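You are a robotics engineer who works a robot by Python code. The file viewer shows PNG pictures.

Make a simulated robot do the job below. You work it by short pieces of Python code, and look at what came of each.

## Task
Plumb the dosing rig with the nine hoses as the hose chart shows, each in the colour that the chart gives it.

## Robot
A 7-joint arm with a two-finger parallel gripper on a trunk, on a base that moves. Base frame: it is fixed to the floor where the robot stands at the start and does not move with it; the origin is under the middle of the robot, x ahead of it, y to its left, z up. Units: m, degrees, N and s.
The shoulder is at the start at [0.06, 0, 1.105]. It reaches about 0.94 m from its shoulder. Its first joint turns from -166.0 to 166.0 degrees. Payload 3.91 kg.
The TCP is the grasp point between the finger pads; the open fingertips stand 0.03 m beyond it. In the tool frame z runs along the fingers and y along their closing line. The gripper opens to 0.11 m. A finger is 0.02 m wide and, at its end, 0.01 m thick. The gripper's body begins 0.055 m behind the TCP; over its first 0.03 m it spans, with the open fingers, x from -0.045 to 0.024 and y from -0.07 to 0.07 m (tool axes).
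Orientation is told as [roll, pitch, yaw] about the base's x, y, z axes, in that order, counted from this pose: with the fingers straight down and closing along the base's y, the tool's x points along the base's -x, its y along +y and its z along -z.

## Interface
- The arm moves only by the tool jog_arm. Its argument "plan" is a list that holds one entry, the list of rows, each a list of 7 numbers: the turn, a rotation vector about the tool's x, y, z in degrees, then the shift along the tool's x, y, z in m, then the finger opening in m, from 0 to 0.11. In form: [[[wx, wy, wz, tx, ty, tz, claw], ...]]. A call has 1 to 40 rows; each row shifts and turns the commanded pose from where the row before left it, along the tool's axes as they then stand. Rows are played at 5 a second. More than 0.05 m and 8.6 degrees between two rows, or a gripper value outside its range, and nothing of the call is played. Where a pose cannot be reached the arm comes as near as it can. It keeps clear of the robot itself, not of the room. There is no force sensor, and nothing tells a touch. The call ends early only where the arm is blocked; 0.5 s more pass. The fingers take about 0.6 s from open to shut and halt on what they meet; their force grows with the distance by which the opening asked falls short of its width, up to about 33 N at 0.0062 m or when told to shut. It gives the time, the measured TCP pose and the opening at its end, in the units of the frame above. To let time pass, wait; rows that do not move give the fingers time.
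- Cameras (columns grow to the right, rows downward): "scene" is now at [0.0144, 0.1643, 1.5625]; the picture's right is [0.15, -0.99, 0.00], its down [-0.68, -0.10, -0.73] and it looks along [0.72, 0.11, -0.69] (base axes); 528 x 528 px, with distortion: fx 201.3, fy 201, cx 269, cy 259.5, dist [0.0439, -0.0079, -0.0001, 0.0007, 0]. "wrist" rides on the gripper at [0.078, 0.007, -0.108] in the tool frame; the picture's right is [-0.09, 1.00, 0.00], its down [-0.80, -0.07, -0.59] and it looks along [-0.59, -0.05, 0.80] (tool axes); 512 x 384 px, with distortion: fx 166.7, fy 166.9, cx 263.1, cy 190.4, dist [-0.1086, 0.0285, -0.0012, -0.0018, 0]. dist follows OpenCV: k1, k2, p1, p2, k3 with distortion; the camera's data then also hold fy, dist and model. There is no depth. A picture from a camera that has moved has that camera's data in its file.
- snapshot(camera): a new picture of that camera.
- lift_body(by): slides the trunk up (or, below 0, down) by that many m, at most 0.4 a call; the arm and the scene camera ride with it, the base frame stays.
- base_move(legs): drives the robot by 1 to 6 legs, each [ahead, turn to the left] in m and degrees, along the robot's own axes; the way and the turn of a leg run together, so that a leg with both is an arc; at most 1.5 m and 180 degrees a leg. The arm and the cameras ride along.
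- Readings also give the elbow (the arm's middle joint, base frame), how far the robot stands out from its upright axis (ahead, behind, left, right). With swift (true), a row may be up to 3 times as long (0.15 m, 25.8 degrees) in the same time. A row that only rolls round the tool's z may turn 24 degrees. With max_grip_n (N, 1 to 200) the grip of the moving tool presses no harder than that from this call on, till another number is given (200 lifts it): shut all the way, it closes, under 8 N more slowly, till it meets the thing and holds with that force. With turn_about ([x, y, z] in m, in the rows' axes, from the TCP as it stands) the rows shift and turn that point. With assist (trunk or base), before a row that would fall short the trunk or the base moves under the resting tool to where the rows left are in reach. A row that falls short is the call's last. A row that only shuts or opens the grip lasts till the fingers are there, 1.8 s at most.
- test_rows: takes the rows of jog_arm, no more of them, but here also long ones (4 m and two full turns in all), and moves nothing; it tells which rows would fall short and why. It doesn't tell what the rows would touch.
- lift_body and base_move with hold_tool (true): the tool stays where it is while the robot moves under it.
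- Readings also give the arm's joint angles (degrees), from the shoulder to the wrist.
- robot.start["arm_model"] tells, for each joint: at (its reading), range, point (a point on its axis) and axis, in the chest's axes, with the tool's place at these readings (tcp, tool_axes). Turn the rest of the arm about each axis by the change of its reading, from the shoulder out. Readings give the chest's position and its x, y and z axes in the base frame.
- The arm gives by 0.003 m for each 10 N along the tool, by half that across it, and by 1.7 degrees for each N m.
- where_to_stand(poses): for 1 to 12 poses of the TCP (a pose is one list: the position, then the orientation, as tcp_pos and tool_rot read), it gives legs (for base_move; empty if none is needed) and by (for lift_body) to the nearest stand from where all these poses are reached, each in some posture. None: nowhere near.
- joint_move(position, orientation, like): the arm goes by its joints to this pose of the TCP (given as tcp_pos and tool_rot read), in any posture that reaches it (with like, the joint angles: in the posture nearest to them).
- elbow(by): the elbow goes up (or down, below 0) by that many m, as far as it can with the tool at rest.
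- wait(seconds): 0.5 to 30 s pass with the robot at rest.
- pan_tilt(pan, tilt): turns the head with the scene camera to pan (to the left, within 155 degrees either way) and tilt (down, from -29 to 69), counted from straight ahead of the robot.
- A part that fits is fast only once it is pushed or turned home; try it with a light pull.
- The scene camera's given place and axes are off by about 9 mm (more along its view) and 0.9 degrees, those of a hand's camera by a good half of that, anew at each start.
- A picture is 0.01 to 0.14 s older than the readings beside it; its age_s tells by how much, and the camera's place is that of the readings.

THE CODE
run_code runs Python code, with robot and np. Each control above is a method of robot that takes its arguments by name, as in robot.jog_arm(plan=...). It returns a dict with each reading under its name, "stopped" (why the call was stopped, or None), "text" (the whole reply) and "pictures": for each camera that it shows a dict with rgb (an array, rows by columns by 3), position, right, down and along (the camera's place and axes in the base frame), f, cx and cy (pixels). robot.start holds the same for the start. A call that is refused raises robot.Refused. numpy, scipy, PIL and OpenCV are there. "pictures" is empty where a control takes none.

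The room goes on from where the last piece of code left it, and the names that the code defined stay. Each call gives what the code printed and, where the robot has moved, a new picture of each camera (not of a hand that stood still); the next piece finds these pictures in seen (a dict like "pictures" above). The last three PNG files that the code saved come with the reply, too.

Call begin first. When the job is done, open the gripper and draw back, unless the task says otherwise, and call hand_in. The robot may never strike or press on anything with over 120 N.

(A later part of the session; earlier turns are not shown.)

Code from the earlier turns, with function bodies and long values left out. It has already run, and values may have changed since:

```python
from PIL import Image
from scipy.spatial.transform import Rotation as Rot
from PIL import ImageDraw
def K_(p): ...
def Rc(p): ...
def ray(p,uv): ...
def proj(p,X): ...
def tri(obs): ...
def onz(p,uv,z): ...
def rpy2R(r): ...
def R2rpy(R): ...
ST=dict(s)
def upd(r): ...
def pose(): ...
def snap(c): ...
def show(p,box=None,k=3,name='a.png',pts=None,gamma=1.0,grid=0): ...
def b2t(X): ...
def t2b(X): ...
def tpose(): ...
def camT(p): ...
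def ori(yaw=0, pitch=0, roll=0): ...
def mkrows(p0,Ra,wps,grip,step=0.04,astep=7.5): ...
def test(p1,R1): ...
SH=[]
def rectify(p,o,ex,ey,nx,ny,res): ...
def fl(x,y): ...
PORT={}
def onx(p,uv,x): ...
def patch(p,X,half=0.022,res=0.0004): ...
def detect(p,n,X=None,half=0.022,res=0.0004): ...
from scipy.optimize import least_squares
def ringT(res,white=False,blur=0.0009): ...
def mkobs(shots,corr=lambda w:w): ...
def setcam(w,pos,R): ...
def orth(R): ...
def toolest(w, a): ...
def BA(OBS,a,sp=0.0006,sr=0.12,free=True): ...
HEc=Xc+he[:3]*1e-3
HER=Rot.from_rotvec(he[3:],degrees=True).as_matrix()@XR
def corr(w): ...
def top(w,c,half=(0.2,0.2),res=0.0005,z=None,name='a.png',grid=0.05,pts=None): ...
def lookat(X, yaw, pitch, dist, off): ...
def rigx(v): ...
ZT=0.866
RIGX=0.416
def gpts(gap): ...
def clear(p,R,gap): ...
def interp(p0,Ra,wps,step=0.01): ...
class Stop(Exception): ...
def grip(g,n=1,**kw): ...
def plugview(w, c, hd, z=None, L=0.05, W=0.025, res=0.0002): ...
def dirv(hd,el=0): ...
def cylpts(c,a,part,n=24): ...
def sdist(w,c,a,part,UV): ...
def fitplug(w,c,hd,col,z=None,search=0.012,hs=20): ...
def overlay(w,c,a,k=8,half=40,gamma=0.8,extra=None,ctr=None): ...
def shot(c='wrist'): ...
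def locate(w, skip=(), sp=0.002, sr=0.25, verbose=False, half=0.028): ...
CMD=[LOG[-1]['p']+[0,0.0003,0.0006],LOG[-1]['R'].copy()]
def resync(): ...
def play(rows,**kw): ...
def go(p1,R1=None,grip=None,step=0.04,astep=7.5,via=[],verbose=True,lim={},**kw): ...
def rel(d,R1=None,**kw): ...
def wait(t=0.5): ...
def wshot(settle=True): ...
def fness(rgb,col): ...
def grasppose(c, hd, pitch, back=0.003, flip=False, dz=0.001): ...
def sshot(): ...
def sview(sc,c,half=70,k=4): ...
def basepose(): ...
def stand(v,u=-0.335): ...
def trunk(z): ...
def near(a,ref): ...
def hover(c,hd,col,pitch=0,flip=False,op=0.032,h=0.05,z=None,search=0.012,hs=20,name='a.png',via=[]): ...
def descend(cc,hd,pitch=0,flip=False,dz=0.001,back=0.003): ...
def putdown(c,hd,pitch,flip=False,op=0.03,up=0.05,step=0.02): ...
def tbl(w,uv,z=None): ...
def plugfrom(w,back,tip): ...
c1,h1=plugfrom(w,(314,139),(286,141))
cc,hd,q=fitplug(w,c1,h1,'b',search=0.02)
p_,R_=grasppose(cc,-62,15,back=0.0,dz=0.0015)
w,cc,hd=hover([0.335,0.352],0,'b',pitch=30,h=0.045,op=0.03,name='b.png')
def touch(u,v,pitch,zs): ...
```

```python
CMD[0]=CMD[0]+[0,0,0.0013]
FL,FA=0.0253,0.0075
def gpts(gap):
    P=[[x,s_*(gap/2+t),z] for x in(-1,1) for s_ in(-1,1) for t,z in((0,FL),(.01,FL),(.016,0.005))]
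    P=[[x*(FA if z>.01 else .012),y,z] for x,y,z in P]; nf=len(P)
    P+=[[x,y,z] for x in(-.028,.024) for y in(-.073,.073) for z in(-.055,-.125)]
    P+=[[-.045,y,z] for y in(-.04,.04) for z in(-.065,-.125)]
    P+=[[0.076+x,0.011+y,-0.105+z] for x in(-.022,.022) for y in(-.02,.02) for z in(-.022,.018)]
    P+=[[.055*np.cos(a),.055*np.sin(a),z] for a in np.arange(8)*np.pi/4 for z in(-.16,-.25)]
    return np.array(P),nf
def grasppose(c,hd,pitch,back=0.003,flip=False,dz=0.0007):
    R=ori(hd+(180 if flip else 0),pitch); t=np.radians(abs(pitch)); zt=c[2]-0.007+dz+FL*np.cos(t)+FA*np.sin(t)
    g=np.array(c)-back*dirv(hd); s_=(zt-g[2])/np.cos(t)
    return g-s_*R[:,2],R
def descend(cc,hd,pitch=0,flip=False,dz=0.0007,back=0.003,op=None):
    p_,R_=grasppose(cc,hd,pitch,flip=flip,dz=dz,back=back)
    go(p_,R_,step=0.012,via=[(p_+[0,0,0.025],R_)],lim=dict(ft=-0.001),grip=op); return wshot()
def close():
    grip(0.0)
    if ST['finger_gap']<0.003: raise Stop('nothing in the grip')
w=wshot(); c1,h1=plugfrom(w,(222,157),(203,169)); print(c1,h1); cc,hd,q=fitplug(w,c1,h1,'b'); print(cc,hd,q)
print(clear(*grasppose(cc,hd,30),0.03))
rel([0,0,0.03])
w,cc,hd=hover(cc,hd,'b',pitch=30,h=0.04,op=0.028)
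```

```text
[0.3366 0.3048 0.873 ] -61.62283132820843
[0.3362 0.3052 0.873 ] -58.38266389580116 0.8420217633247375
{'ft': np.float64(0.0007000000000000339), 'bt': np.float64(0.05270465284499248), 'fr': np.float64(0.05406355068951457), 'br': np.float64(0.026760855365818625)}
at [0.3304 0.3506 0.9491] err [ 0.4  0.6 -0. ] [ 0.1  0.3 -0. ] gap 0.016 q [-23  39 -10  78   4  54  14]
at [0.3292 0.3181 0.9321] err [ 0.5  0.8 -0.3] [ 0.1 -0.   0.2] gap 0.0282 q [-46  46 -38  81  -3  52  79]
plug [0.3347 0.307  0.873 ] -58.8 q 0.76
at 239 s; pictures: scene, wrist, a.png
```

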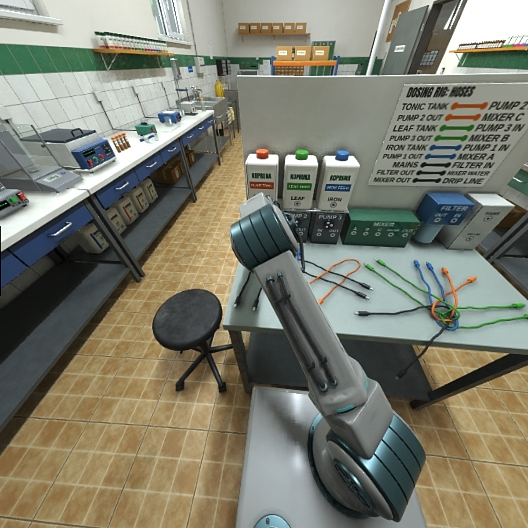

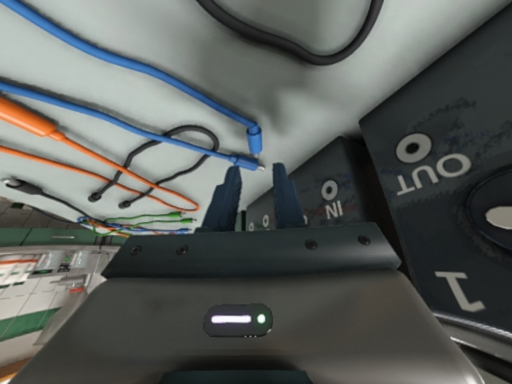

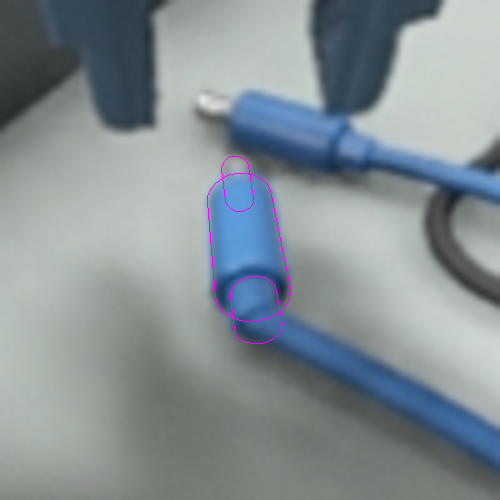

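```python
w0=descend(cc,hd,30); close(); w1=wshot()
rel([0,0,0.02]); w2=wshot()
def handview(w,cl=None,al=None,k=9,half=32,gamma=0.65,extra=None):
    if cl is None:
        return np.array(show(w,(255-half,175-half,255+half,175+half),k,None,gamma=gamma).rotate(180))
    return np.array(overlay(w,w['p']+w['R']@cl,w['R']@al,k=k,half=half,gamma=gamma,ctr=(255,175),extra=extra))
cl=(cc-w0['p'])@w0['R']; al=dirv(hd)@w0['R']; print(cl,al)
cl[1]=0; al=np.array([-np.cos(np.radians(30)),0,0.5])
Image.fromarray(np.hstack([handview(w,cl,al,k=8) for w in (w0,w1,w2)])).save('a.png')
Image.fromarray(np.hstack([handview(w,k=8) for w in (w0,w1,w2)])).save('b.png')
```

```text
at [0.3268 0.319  0.8914] err [-0.5 -0.1 -1. ] [ 0.2 -0.1  0.3] gap 0.0282 q [-46  50 -37  82  -2  48  80]
gap 0.0136
at [0.3287 0.3196 0.9119] err [ 1.4  0.5 -0.5] [ 0.3 -0.   0.3] gap 0.0136 q [-46  48 -38  82  -3  50  80]
[-0.0035  0.      0.0232] [-0.8677 -0.0055  0.4971]
at 243 s; pictures: scene, wrist, a.png, b.png
```

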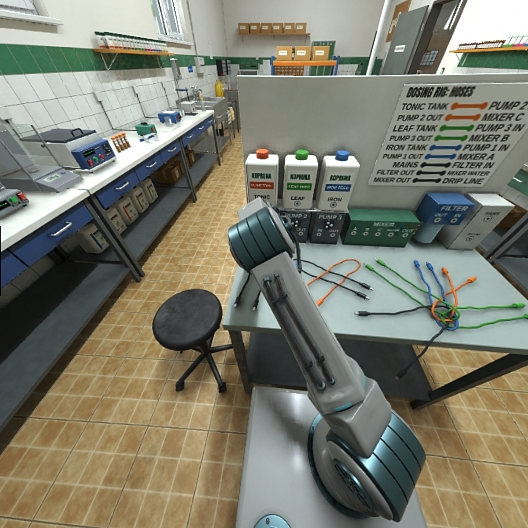

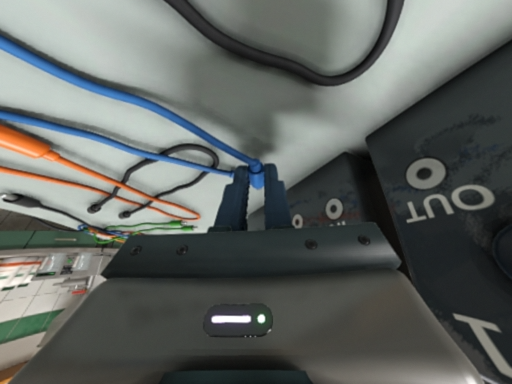

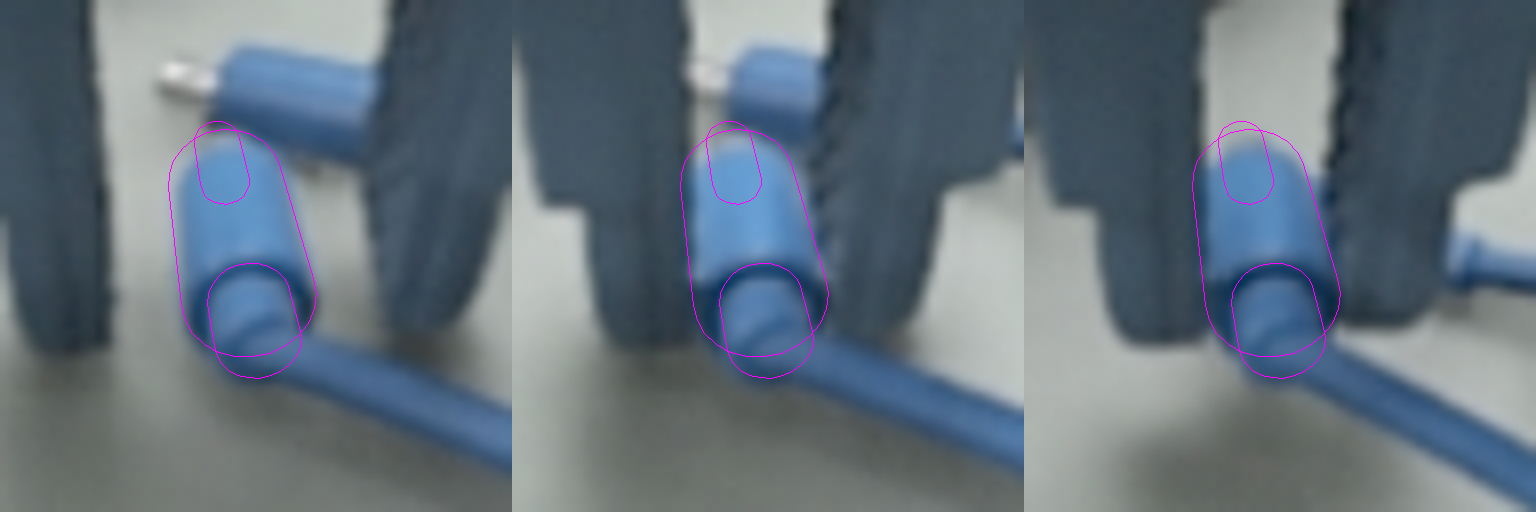

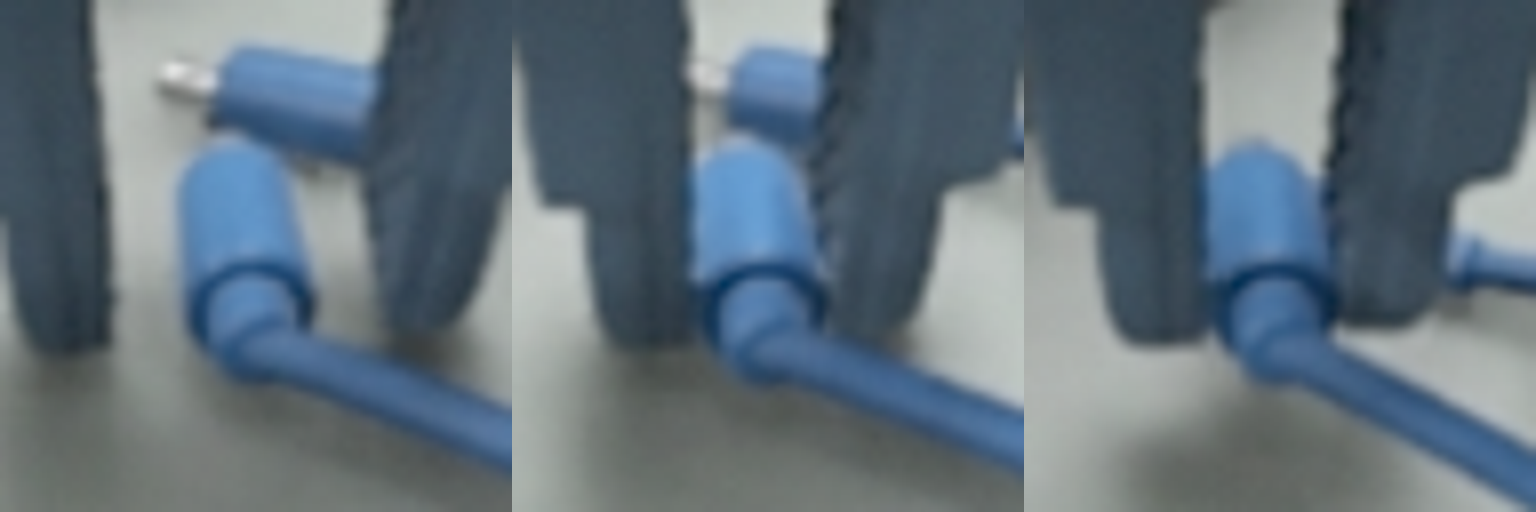

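```python
CL=cl.copy(); AL=al.copy()
def toolcam(w): return setcam(w,HEc,HER)
zs=[x for x in SH if x['cam']=='wrist' and x['gap']<0.0005]; print([x['id'] for x in zs])
ims=[]
for x in zs[:1]+[SH[w2['id']]]:
    t=toolcam(x); a=rectify(t,[0.0105,0.03,-0.05],[0,-1,0],[0,0,1],400,560,0.00015)
    g=a.astype(float).mean(2)
    for j0 in (60,140,220,300,380,440):
        pr=g[j0:j0+60,170:230].mean(0); k=pr.argmin(); print(x['id'],round(-0.05+(j0+30)*0.00015,4),'seam y mm',round((0.03-(170+k)*0.00015)*1e3,2))
    im=Image.fromarray((255*np.clip(a/140.,0,1)**0.8).astype(np.uint8)); d=ImageDraw.Draw(im)
    for yy in (-x['gap']/2,0,x['gap']/2):
        for j in range(0,560,20): d.point([(0.03-yy)/0.00015,j],fill='red'); d.point([(0.03-yy)/0.00015,j+1],fill='red')
    ims.append(np.array(im))
Image.fromarray(np.hstack(ims)).save('a.png')
```

```text
[74]
74 -0.0365 seam y mm 3.3
74 -0.0245 seam y mm 3.45
74 -0.0125 seam y mm 3.45
74 -0.0005 seam y mm 3.45
74 0.0115 seam y mm 3.3
74 0.0205 seam y mm 3.15
104 -0.0365 seam y mm -4.35
104 -0.0245 seam y mm -4.35
104 -0.0125 seam y mm -4.35
104 -0.0005 seam y mm -4.35
104 0.0115 seam y mm -4.35
104 0.0205 seam y mm 4.5
at 243 s; pictures: a.png
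```

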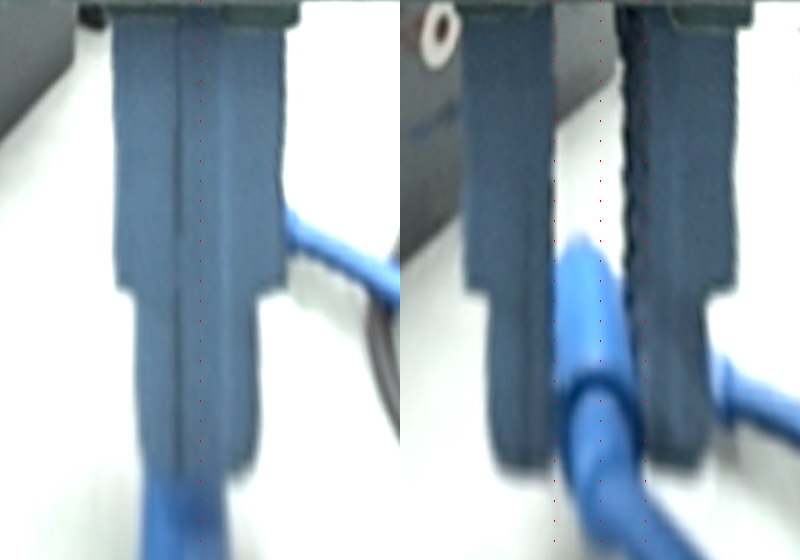

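```python
CL=np.array([-0.0035,0.0002,0.0236]); AL=np.array([-np.cos(np.radians(30)),0,0.5])
PYAW=0.25; PN=dirv(PYAW)
def tip(q): return q['p']+q['R']@(CL+0.026*AL)
def Rins(): return ori(PYAW,np.degrees(np.arctan2(AL[2],-AL[0])))
def ringpts(n,r):
    t=np.arange(32)*np.pi/16; return PORT[n]+r*np.c_[0*t,np.cos(t),np.sin(t)]
def look(n,verbose=True):
    w=wshot(); q=locate(w,skip=(n,) if RIGX-tip(w)[0]<0.03 else (),half=0.022)
    if q is None: print('no rings'); q=w; q['ob']={}
    e=(tip(q)-PORT[n])*1e3; lag=(q['p']-CMD[0])*1e3; rot=Rot.from_matrix(q['R']@CMD[1].T).as_rotvec(degrees=True)
    q['e']=e;q['lag']=lag
    if verbose: print('tip-port',np.round(e,2),'lag',np.round(lag,1),'rot',np.round(rot,2),'read',np.round((w['tp']-CMD[0])*1e3,1),'rings',len(q['ob']),'gap',ST['finger_gap'])
    return q
def pview(q,n,k=8,half=32,ov=True):
    return handview(q,CL,AL,k=k,half=half,extra=[ringpts(n,0.004),ringpts(n,0.0105)]) if ov else handview(q,k=k,half=half)
def prepos(n,d):
    R=Rins(); return PORT[n]-d*PN-R@(CL+0.026*AL),R
p_,R_=prepos('P1out',0.03)
go(p_,R_,via=[(np.array([0.33,0.34,0.94]),ori(-30,30))],step=0.02)
q1=look('P1out')
go(prepos('P1out',0.005)[0],step=0.01); q2=look('P1out')
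Image.fromarray(np.hstack([pview(q1,'P1out'),pview(q2,'P1out'),pview(q2,'P1out',ov=False)])).save('a.png')
```

```text
at [0.3459 0.3972 0.9376] err [1.1 0.4 0.8] [0.3 0.2 0.2] gap 0.0136 q [-32  36 -12  89  -8  28  29]
tip-port [-29.95  -0.48   0.08] lag [ 0.1 -0.3  0.3] rot [ 0.16  0.31 -0.09] read [1.  0.2 0.7] rings 5 gap 0.0136
at [0.371  0.3978 0.9377] err [1.1 1.  0.9] [ 0.2  0.3 -0.1] gap 0.0136 q [-29  40 -11  83  -7  30  27]
tip-port [-4.81 -0.28  0.05] lag [ 0.3 -0.2  0.3] rot [ 0.16  0.32 -0.09] read [1.4 1.3 1.2] rings 5 gap 0.0136
at 247 s; pictures: scene, wrist, a.png
```

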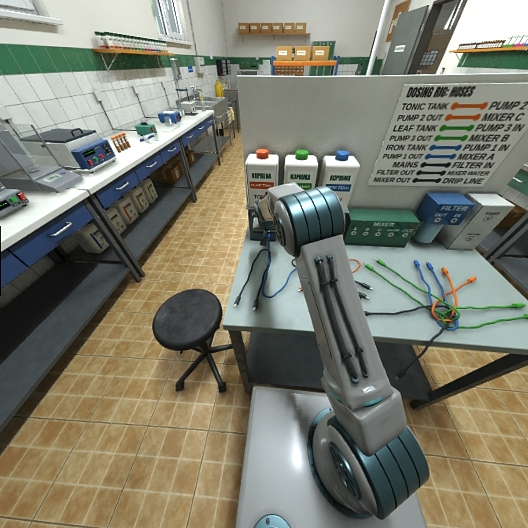

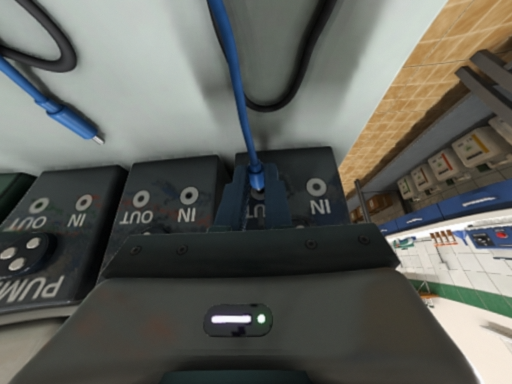

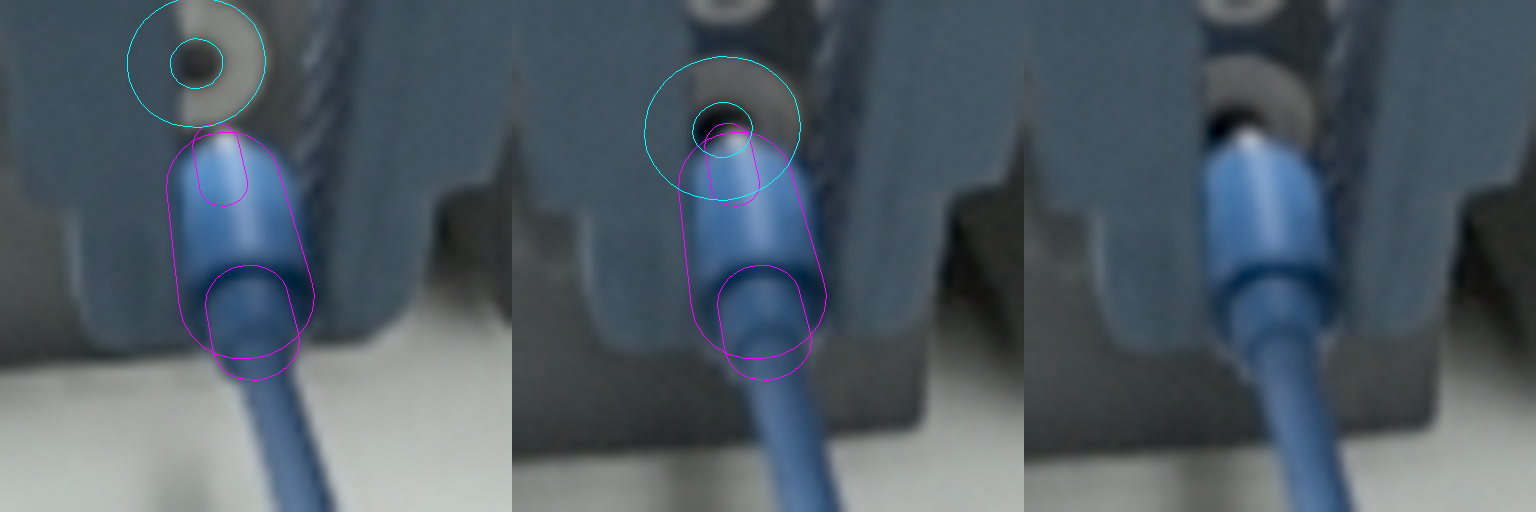

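```python
Q=[]
for d in (3,2,2,2):
    rel(PN*d*1e-3,verbose=False); q=look('P1out'); Q.append(q)
    if q['lag'][0]<-1.5: break
Image.fromarray(np.hstack([pview(q,'P1out',k=6) for q in Q])).save('a.png')
```

```text
tip-port [-3.08  0.04 -0.33] lag [-0.9  0.1  0. ] rot [ 0.13  0.47 -0.12] read [-0.   0.9 -0. ] rings 5 gap 0.0136
tip-port [-3.01 -0.11 -0.32] lag [-2.8 -0.1  0.2] rot [ 0.15  0.79 -0.05] read [-1.8  0.6  0.1] rings 5 gap 0.0136
at 249 s; pictures: scene, wrist, a.png
```

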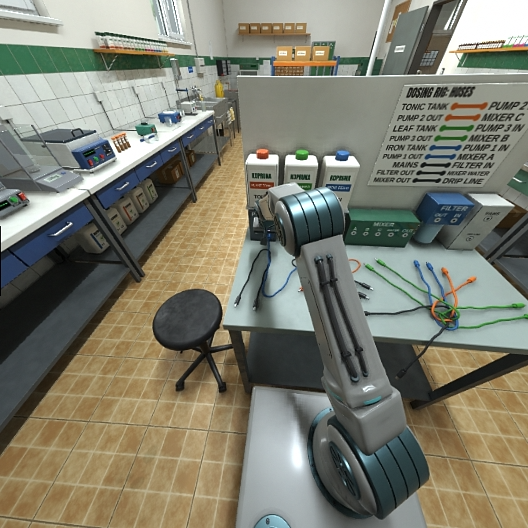

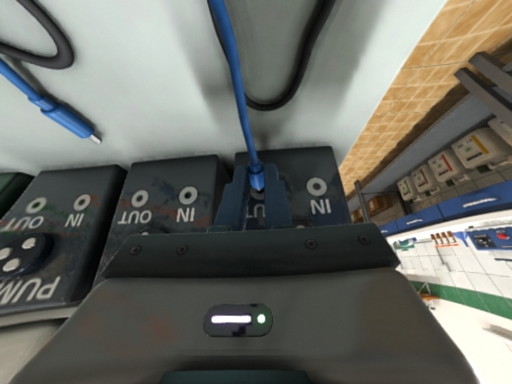

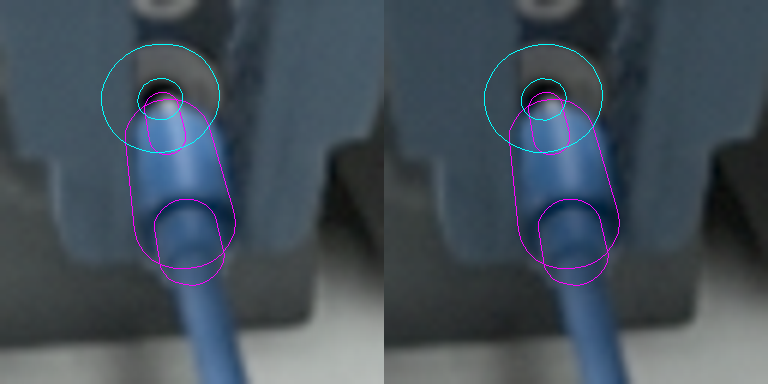

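```python
rel(-PN*0.006,verbose=False)
CL=CL+Rins().T@np.array([0.003,0,-0.0023]); print(CL)
q=look('P1out'); rel(np.array([0,-q['e'][1],-q['e'][2]])*1e-3,verbose=False); q=look('P1out'); Q=[q]
for d in (3,2,2,2):
    rel(PN*d*1e-3,verbose=False); q=look('P1out'); Q.append(q)
    if q['lag'][0]<-1.5: break
Image.fromarray(np.hstack([pview(q,'P1out',k=6) for q in Q[:4]])).save('a.png')
```

```text
[-0.0049  0.0002  0.0271]
tip-port [-2.75 -0.75 -2.71] lag [ 0.4 -0.7 -0.1] rot [ 0.16  0.36 -0.13] read [ 0.9  1.3 -0.3] rings 5 gap 0.0136
tip-port [-3.    0.84  0.11] lag [ 0.1  0.1 -0. ] rot [ 0.17  0.36 -0.09] read [-0.2  0.1 -0.2] rings 5 gap 0.0136
tip-port [0.   0.11 0.4 ] lag [ 0.1 -0.6  0.3] rot [ 0.16  0.38 -0.1 ] read [1.  0.  0.4] rings 5 gap 0.0136
tip-port [1.89 0.95 0.72] lag [-0.1  0.   0.3] rot [0.25 0.01 0.08] read [-1.   0.8  0.6] rings 5 gap 0.0136
tip-port [2.92 0.93 0.7 ] lag [-1.   0.   0.4] rot [0.25 0.22 0.09] read [-1.7  1.5  1.1] rings 5 gap 0.0136
tip-port [4.16 0.93 0.73] lag [-1.7  0.   0.6] rot [0.24 0.31 0.07] read [-1.6  0.2 -0.5] rings 5 gap 0.0136
at 255 s; pictures: scene, wrist, a.png
```

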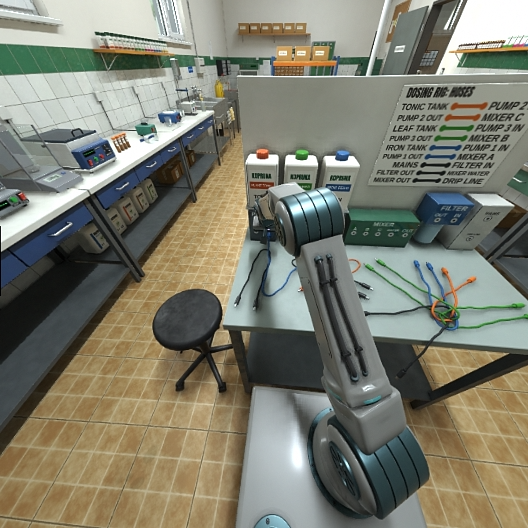

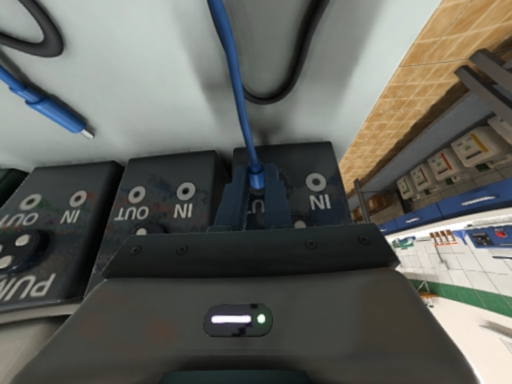

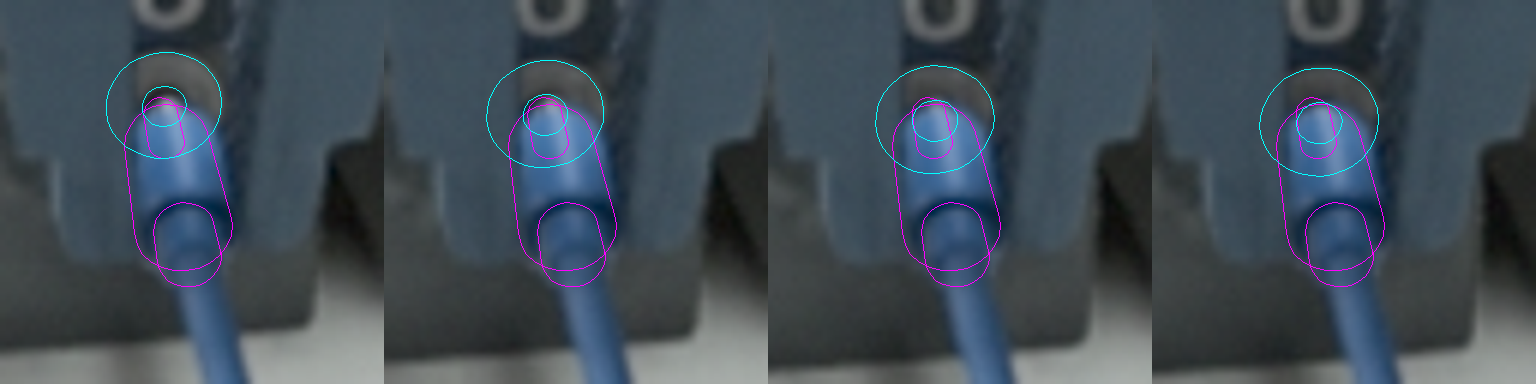

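```python
Q=[]
for d in (2,)*7:
    rel(PN*d*1e-3,verbose=False,lim=dict(fr=-0.003,br=0.003)); q=look('P1out'); Q.append(q)
    if q['lag'][0]<-4.5: break
Image.fromarray(np.hstack([pview(q,'P1out',k=6) for q in Q[-3:]])).save('a.png')
```

```text
tip-port [6.35 0.92 0.73] lag [-1.5  0.   0.5] rot [0.22 0.3  0.07] read [-1.3  1.5  0.4] rings 5 gap 0.0135
tip-port [7.34 0.91 0.76] lag [-2.5  0.   0.7] rot [0.21 0.41 0.04] read [-1.2  0.6  0.5] rings 5 gap 0.0135
tip-port [8.23 0.93 0.76] lag [-3.6  0.1  0.8] rot [ 0.17  0.53 -0.01] read [-2.2  0.1 -0.2] rings 5 gap 0.0135
tip-port [10.48  0.92  0.7 ] lag [-3.3  0.1  0.7] rot [ 0.18  0.52 -0.01] read [-2.8  0.8  0.3] rings 5 gap 0.0135
tip-port [12.38  0.88  0.69] lag [-3.4 -0.   0.7] rot [0.21 0.53 0.03] read [-3.   0.6 -0.7] rings 4 gap 0.0135
tip-port [12.86  0.85  0.65] lag [-4.9 -0.1  0.8] rot [0.18 0.72 0.03] read [-4.4  0.6 -0.6] rings 4 gap 0.0135
at 261 s; pictures: scene, wrist, a.png
```

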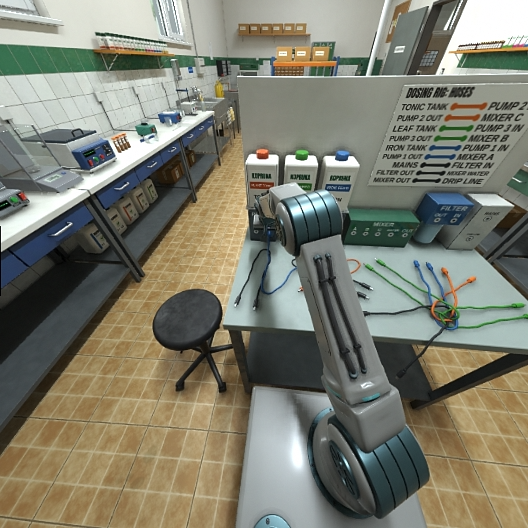

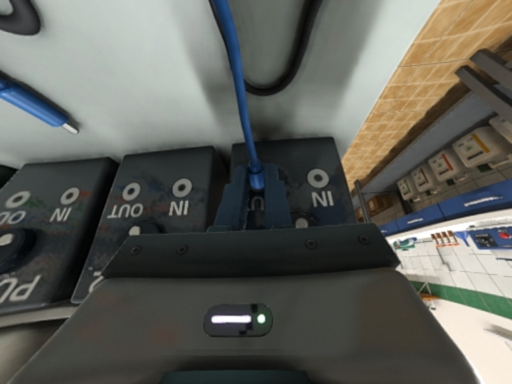

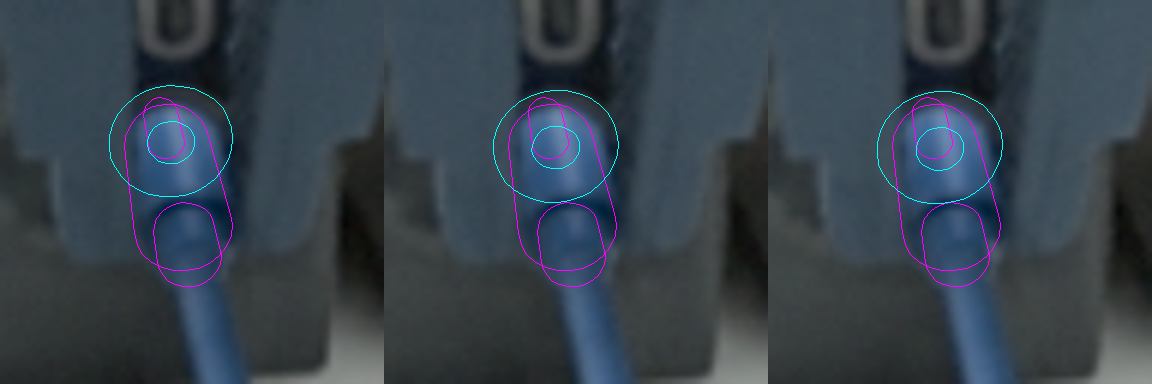

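```python
rel(PN*1.2e-3,verbose=False,lim=dict(fr=-0.005,br=0.001)); q=look('P1out')
rel(PN*q['lag'][0]*1e-3,verbose=False); q=look('P1out')
rel(-PN*1.5e-3,verbose=False); q=look('P1out')
rel(PN*2.5e-3,verbose=False,lim=dict(fr=-0.005,br=0.001)); q=look('P1out')
grip(0.026); q=look('P1out'); 
rel([-0.03,0,0.04],step=0.015)
go([0.33,0.34,0.97],ori(40,20),grip=0.07); w=wshot(); q=locate(w,verbose=True)
cP=PORT['P1out']-0.014*PN
im=overlay(q,cP,PN,k=8,half=40,gamma=0.6); im2=show(q,(int(proj(q,cP)[0]-40),int(proj(q,cP)[1]-40),int(proj(q,cP)[0])+40,int(proj(q,cP)[1])+40),8,None,gamma=0.6).rotate(180)
Image.fromarray(np.hstack([np.array(im),np.array(im2)])).save('a.png')
```

```text
tip-port [12.86  0.85  0.64] lag [-6.  -0.1  0.8] rot [0.18 0.82 0.03] read [-5.2  0.3  1.6] rings 4 gap 0.0135
tip-port [12.82  0.84  0.71] lag [-0.3 -0.2  0.4] rot [0.3  0.14 0.11] read [0.5 0.2 1.2] rings 4 gap 0.0135
tip-port [12.84  0.86  0.64] lag [ 1.2 -0.2  0.2] rot [-0.07 -0.02  0.34] read [2.2 0.8 0.3] rings 4 gap 0.0135
tip-port [12.85  0.84  0.65] lag [-1.2 -0.1  0.4] rot [-0.15  0.19  0.28] read [-0.2  0.9  0.5] rings 4 gap 0.0135
gap 0.0256
tip-port [14.08  1.01  0.22] lag [ 0.   0.1 -0. ] rot [-0.16  0.24  0.27] read [1.2 1.3 0.7] rings 4 gap 0.0256
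at [0.3564 0.3972 0.9798] err [ 0.4 -0.5  0.3] [-0.3  0.2  0.3] gap 0.0256 q [-30  35 -11  84  -8  34  27]
at [0.3319 0.3397 0.9705] err [ 1.9 -0.3  0.5] [0.3 0.2 0.3] gap 0.07 q [ -2  34  16  85   1  44 -28]
located on ['P2out', 'P3in', 'P1in'] dx [-1.35 -1.56  0.15 -0.03  0.01 -0.07] rms 0.026
at 271 s; pictures: scene, wrist, a.png
```

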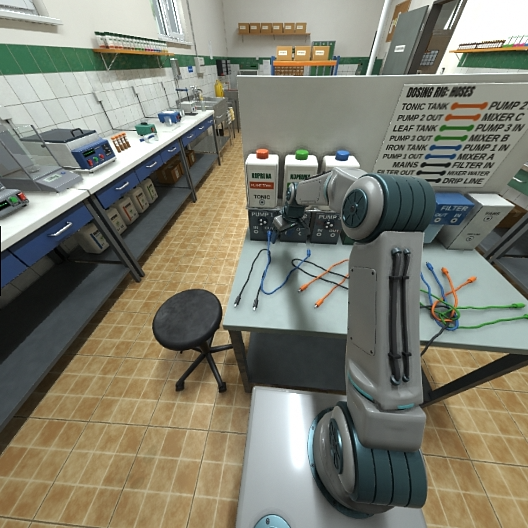

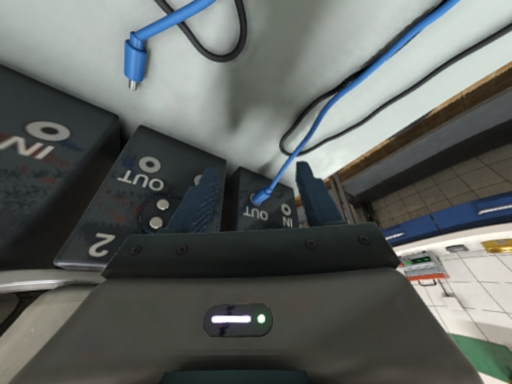

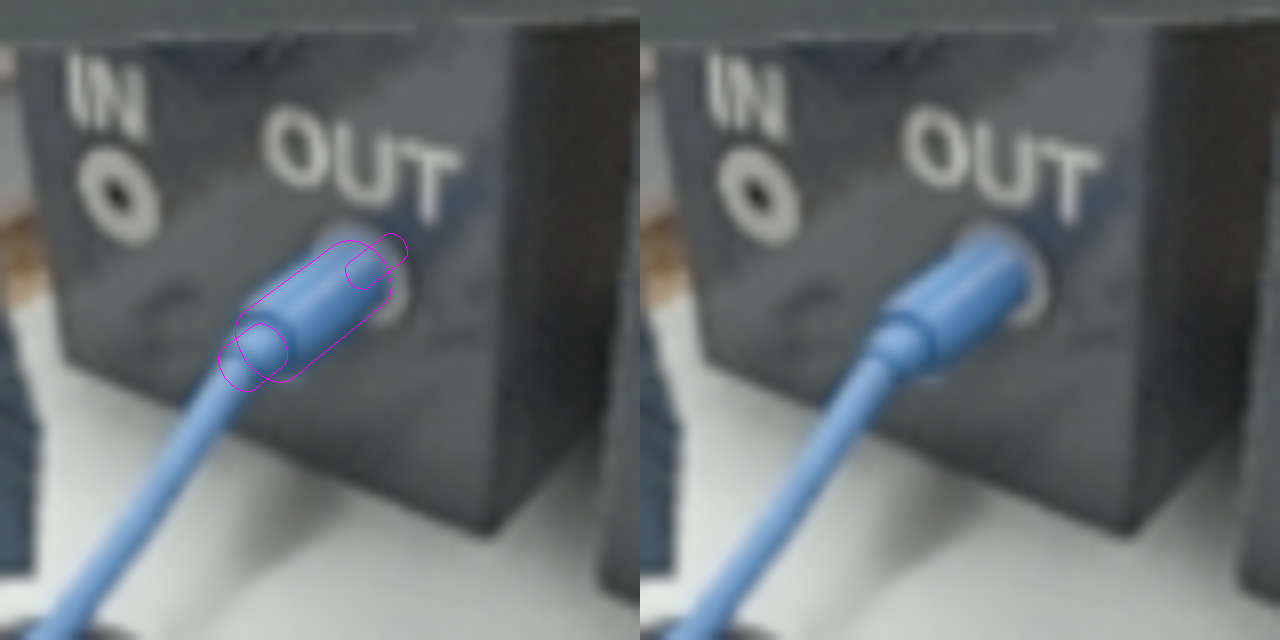

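```python
CLtrue=CL+Rins().T@np.array([-0.00085,-0.00085,-0.00065]); print('CLtrue',CLtrue)
c1,h1=plugfrom(q,(135,43),(135,78)); print(c1,h1)
MV=[]
for P,R_ in (([0.33,c1[1]+0.09,0.97],ori(0,20)),([0.33,c1[1],0.97],ori(0,20)),([0.33,c1[1]-0.09,0.97],ori(0,20)),([0.30,c1[1],0.93],ori(0,40)),([0.36,c1[1],1.0],ori(0,15))):
    go(P,R_,grip=0.11,verbose=False); w=wshot(); q=locate(w,skip=('P1out',),verbose=True); MV.append(q or w); print(fitplug(MV[-1],c1,h1,'b'))
def fitmulti(views,c,hd,col):
    x=np.array([*np.array(c)*1e3,hd,0.]); D=[]
    def sd(w,x,UV): return np.min([sdist(w,x[:3]*1e-3,dirv(x[3],x[4]),k,UV) for k in('barrel','relief')],0)
    for it in range(2):
        D=[]
        for w in views:
            uv=proj(w,x[:3]*1e-3); U,V_=np.meshgrid(np.arange(max(0,int(uv[0])-50),min(512,int(uv[0])+50)),np.arange(max(0,int(uv[1])-50),int(uv[1])+50)); UV=np.c_[U.ravel(),V_.ravel()].astype(float)
            sel=(abs(sd(w,x,UV))<3)&(sdist(w,x[:3]*1e-3,dirv(x[3],x[4]),'barrel',UV)<3); D.append((w,UV[sel],fness(w['rgb'],col)[V_.ravel()[sel],U.ravel()[sel]]))
        S=least_squares(lambda y:np.concatenate([1/(1+np.exp(np.clip((sd(w,y,UV)-y[5])/0.5,-30,30)))-F for w,UV,F in D]),np.r_[x[:5],0],loss='soft_l1',f_scale=0.2,jac='3-point'); x=S.x
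    return x
x=fitmulti(MV,fitplug(MV[1],c1,h1,'b')[0],fitplug(MV[1],c1,h1,'b')[1],'b'); print(x)
Image.fromarray(np.hstack([np.array(overlay(w,x[:3]*1e-3,dirv(x[3],x[4]),k=5,half=35)) for w in MV])).save('a.png')
```

```text
CLtrue [-0.0039 -0.0007  0.0272]
[0.3421 0.2213 0.873 ] 3.263443020869975
located on ['A', 'B', 'P2in', 'P2out', 'P3out', 'P1in'] dx [-0.49 -0.81  0.47 -0.06 -0.02 -0.06] rms 0.045
(array([0.3424, 0.2215, 0.873 ]), np.float64(-2.3514881245580908), 0.8530774712562561)
located on ['A', 'B', 'C', 'P2out', 'P3in', 'P1in', 'W'] dx [-0.2   0.1   0.38 -0.06 -0.01 -0.07] rms 0.031
(array([0.3424, 0.2206, 0.873 ]), np.float64(-2.6911716961704872), 0.8807318210601807)
located on ['C', 'Mout', 'P2in', 'P3in', 'P3out', 'P1in', 'W'] dx [-0.12 -0.83  1.   -0.01 -0.02 -0.04] rms 0.025
(array([0.3427, 0.2193, 0.873 ]), np.float64(-1.7013635694306273), 0.852206289768219)
located on ['B', 'C', 'P2out', 'P3in', 'P1in', 'W'] dx [ 1.01 -0.81  0.09 -0.02 -0.01 -0.02] rms 0.023
(array([0.3413, 0.2207, 0.873 ]), np.float64(-4.506141436240323), 0.8098152279853821)
located on ['A', 'B', 'C', 'P2out', 'P3in', 'P1in'] dx [-0.7  -0.36 -0.36 -0.01  0.04 -0.  ] rms 0.03
(array([0.3428, 0.2205, 0.873 ]), np.float64(-1.9463366545091594), 0.88172847032547)
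[343.7992 220.3469 870.993   -1.8214  -0.9198   0.2802]
at 279 s; pictures: scene, wrist, a.png
```

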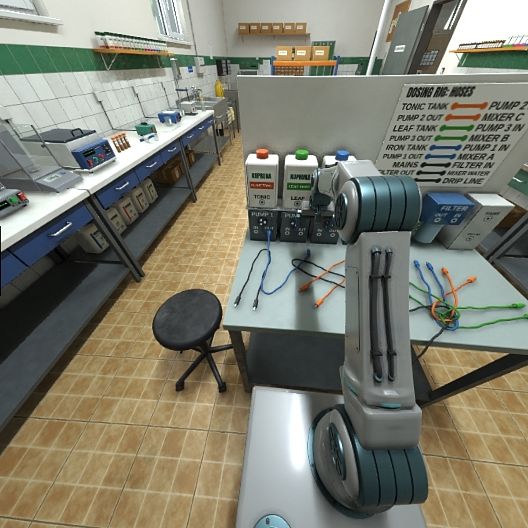

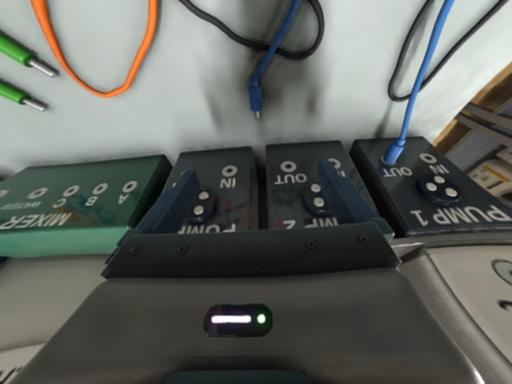

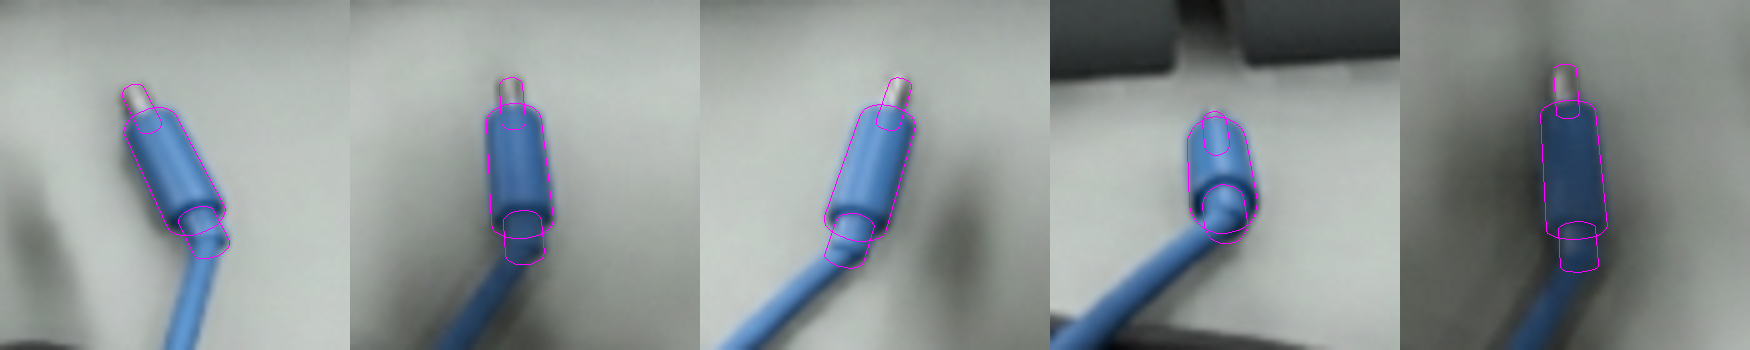

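```python
ZT=0.8638; FL=0.0275
def setCL(cc,w,pitch=30):
    global CL,AL
    t=np.radians(pitch); AL=np.array([-np.cos(t),0,np.sin(t)]); dn=np.array([np.sin(t),0,np.cos(t)])
    s_=((cc-w['p'])@w['R'])@AL-0.0005
    CL=s_*AL+dn*(FL*np.cos(t)+FA*np.sin(t)-0.007+0.0006)+[0,-0.0004,0]; print('CL',CL,'along',round(s_,4))
def take(cc,hd,pitch=30,op=None,lift=0.02,back=0.003):
    w0=descend(cc,hd,pitch,dz=-0.0007,op=op,back=back); print('touch lag',round((w0['p'][2]-CMD[0][2])*1e3,1)); close(); setCL(cc,w0,pitch)
    rel([0,0,lift],verbose=False,step=0.015); w2=wshot()
    Image.fromarray(np.hstack([handview(w0,CL,AL,k=6),handview(w2,CL,AL,k=6),handview(w2,k=6)])).save('b.png'); return w2
def used(): return tuple(DONE)
DONE={'P1out':'b'}
def look(n,verbose=True):
    w=wshot(); q=locate(w,skip=used()+((n,) if RIGX-tip(w)[0]<0.03 else ()),half=0.022)
    if q is None: print('no rings'); q=w; q['ob']={}
    e=(tip(q)-PORT[n])*1e3; lag=(q['p']-CMD[0])*1e3; rot=Rot.from_matrix(q['R']@CMD[1].T).as_rotvec(degrees=True)
    q['e']=e;q['lag']=lag
    if verbose: print('tip-port',np.round(e,1),'lag',np.round(lag,1),'rot',np.round(rot,1),'read',np.round((w['tp']-CMD[0])*1e3,1),'rings',len(q['ob']),'gap',ST['finger_gap'])
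    return q
def lineup(n,via=[],step=0.02):
    p_,R_=prepos(n,0.025); go(p_,R_,via=via,step=step,astep=5); q=look(n)
    rel(np.array([-0.005,0,0])-q['e']*1e-3,verbose=False,step=0.01); q=look(n)
    for i in range(2):
        if max(abs(q['e'][1:]))<0.55: break
        rel(np.array([0,-q['e'][1],-q['e'][2]])*0.7e-3,verbose=False); q=look(n)
    Image.fromarray(np.hstack([pview(q,n,k=7),pview(q,n,k=7,ov=False)])).save('c.png'); return q
w,cc,hd=hover([0.3438,0.2203],-2,'b',pitch=30,h=0.04,op=0.028)
take(cc,hd)
q=lineup('A',via=[(np.array([0.32,0.12,0.97]),ori(0,30))])
```

```text
at [0.33   0.2216 0.9327] err [1.5 0.8 0.6] [-0.1 -0.1  0.1] gap 0.0284 q [-11  29  -7 102   0  19   7]
plug [0.345  0.2209 0.8708] -3.4 q 0.84
at [0.3313 0.223  0.8913] err [0.7 1.2 0.6] [-0.1  0.   0.3] gap 0.0279 q [-12  33  -8 104   0  14   9]
touch lag 0.3
gap 0.0136
CL [-0.001  -0.0004  0.025 ] along 0.0133
at [0.3541 0.0338 0.9555] err [1.3 1.  0.7] [-0.2 -0.   0. ] gap 0.0136 q [ 21  33   8  92   7  27 -21]
tip-port [-23.8  -0.2   0.3] lag [1.2 0.  0.3] rot [-0.2  0.  -0. ] read [1.  0.9 0.7] rings 7 gap 0.0136
tip-port [-5.   0.2  0.2] lag [1.1 0.2 0.6] rot [-0.2 -0.  -0. ] read [ 1.7  1.  -0.4] rings 7 gap 0.0136
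at 289 s; pictures: scene, wrist, a.png, b.png, c.png
```

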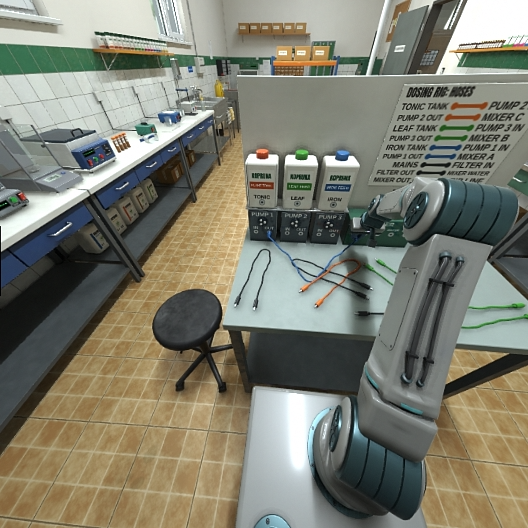

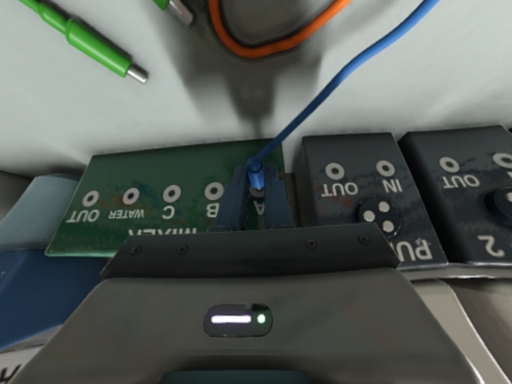

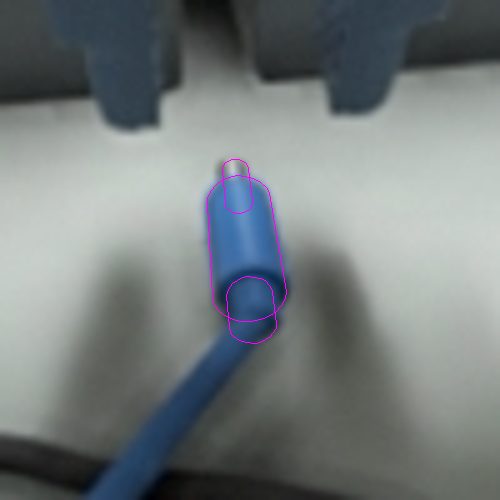

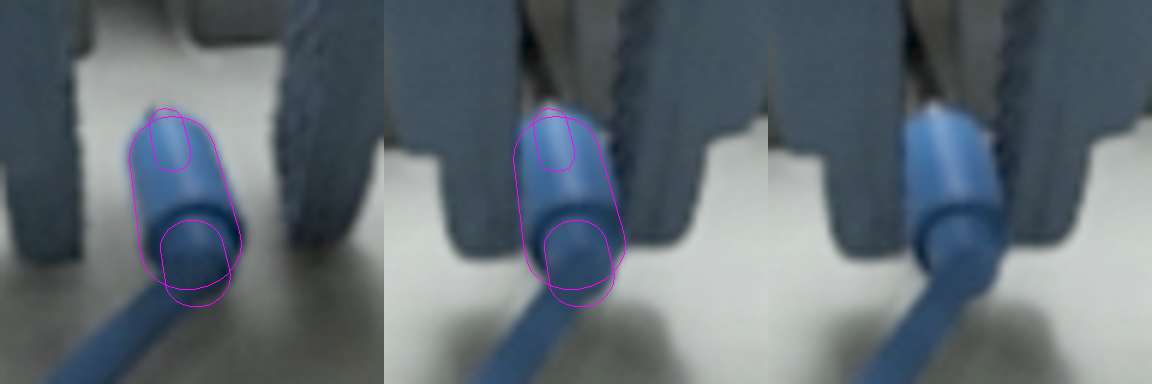

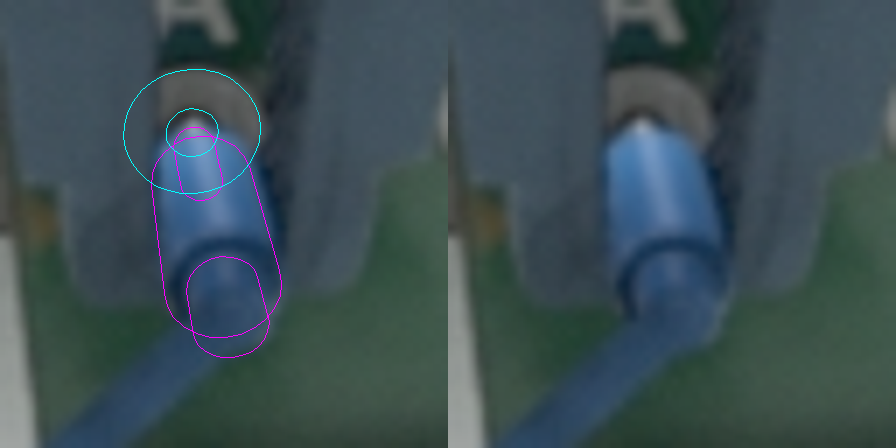

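```python
LIM=dict(fr=-0.008,br=0.0)
def push(n,q,col):
    l0=q['lag'][0]; e=q['e'][0]; Q=[]; home=False
    for i in range(16):
        rel(PN*(0.003 if e<-4 else 0.002),verbose=False,lim=LIM); q=look(n); Q.append(q)
        lag=q['lag'][0]-l0; adv=q['e'][0]-e; e=q['e'][0]
        if e<4 and lag<-2.9 and adv<0.5: print('BLOCKED at the face, e',q['e']); break
        if lag<-4.8 and adv<0.35: home=e>9; print('bottomed at',e); break
        if lag<-6.5: print('too stiff'); break
    Image.fromarray(np.hstack([pview(q,n,k=7),pview(q,n,k=7,ov=False)])).save('a.png')
    rel(PN*lag*1e-3,verbose=False,lim=LIM)
    if not home: rel(-PN*0.003,verbose=False,lim=LIM) if e<4 else None; return False,q
    q1=look(n); rel(-PN*1.6e-3,verbose=False,lim=LIM); q2=look(n); rel(PN*2.6e-3,verbose=False,lim=LIM); 
    held=abs(q2['e'][0]-q1['e'][0])<0.4; print('pull test held:',held,'seat offset',np.round(q1['e']-[12,0,0],2))
    if held: DONE[n]=col
    return held,q
def letgo(op=0.026):
    rel(-PN*0.001,verbose=False,lim=LIM); grip(op); rel([-0.03,0,0.04],step=0.015,verbose=False)
def seatview(n,q,k=6,half=30):
    cP=PORT[n]-0.014*PN; uv=proj(q,cP)
    return np.hstack([np.array(overlay(q,cP,PN,k=k,half=half,gamma=0.6)),np.array(show(q,(int(uv[0]-half),int(uv[1]-half),int(uv[0])+half,int(uv[1])+half),k,None,gamma=0.6).rotate(180))])
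ok,q=push('A',q,'b')
```

```text
tip-port [-2.   0.4  0. ] lag [1.2 0.5 0.4] rot [-0.2  0.  -0. ] read [2.7 1.5 0.3] rings 7 gap 0.0136
tip-port [-0.4  0.3  0.3] lag [0.8 0.3 0.7] rot [-0.2  0.  -0. ] read [1.1 1.9 0.8] rings 7 gap 0.0136
tip-port [ 1.4 -0.2 -0. ] lag [ 0.6 -0.2  0.3] rot [-0.2  0.  -0. ] read [ 0.6 -0.2 -0.2] rings 7 gap 0.0136
tip-port [ 3.2 -0.1 -0.9] lag [ 0.4 -0.1 -0.5] rot [-0.2  0.2 -0. ] read [ 0.2  0.6 -0.9] rings 7 gap 0.0136
tip-port [ 4.3 -0.1 -0.9] lag [-0.5 -0.1 -0.4] rot [-0.2  0.3 -0. ] read [-0.2  0.7  0.6] rings 7 gap 0.0135
tip-port [ 6.6 -0.1 -1. ] lag [-0.1 -0.1 -0.4] rot [-0.2  0.3 -0. ] read [ 0.   0.  -1.4] rings 7 gap 0.0135
tip-port [ 7.4 -0.  -1. ] lag [-1.2 -0.1 -0.3] rot [-0.2  0.6 -0. ] read [-1.5  0.8  0.3] rings 7 gap 0.0135
tip-port [ 8.2 -0.  -1. ] lag [-2.4 -0.1 -0.3] rot [-0.2  0.6  0. ] read [-1.5  0.5 -0.3] rings 7 gap 0.0135
tip-port [ 9. -0. -1.] lag [-3.6 -0.1 -0.1] rot [-0.2  0.8  0. ] read [-3.5  0.6 -0.6] rings 7 gap 0.0135
tip-port [12.2  0.  -1.1] lag [-2.4 -0.2 -0.2] rot [-0.2  0.8  0.1] read [-2.3 -0.5  0.1] rings 7 gap 0.0135
tip-port [13.2  0.  -1.1] lag [-3.4 -0.1 -0.2] rot [-0.2  0.8  0. ] read [-2.5  1.  -2.1] rings 7 gap 0.0135
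tip-port [13.2  0.  -1.1] lag [-5.3 -0.2 -0.1] rot [-0.1  0.9  0.1] read [-4.5  0.9 -1.9] rings 7 gap 0.0135
bottomed at 13.189095448307597
tip-port [13.2  0.  -1. ] lag [ 0.9 -0.  -0.6] rot [-0.2  0.1 -0. ] read [ 1.7  1.1 -2.4] rings 7 gap 0.0135
tip-port [13.2  0.  -1. ] lag [ 2.4 -0.  -0.7] rot [-0.2 -0.1 -0. ] read [ 3.1  1.1 -2.5] rings 7 gap 0.0135
pull test held: True seat offset [ 1.22  0.03 -0.98]
at 304 s; pictures: scene, wrist, a.png
```

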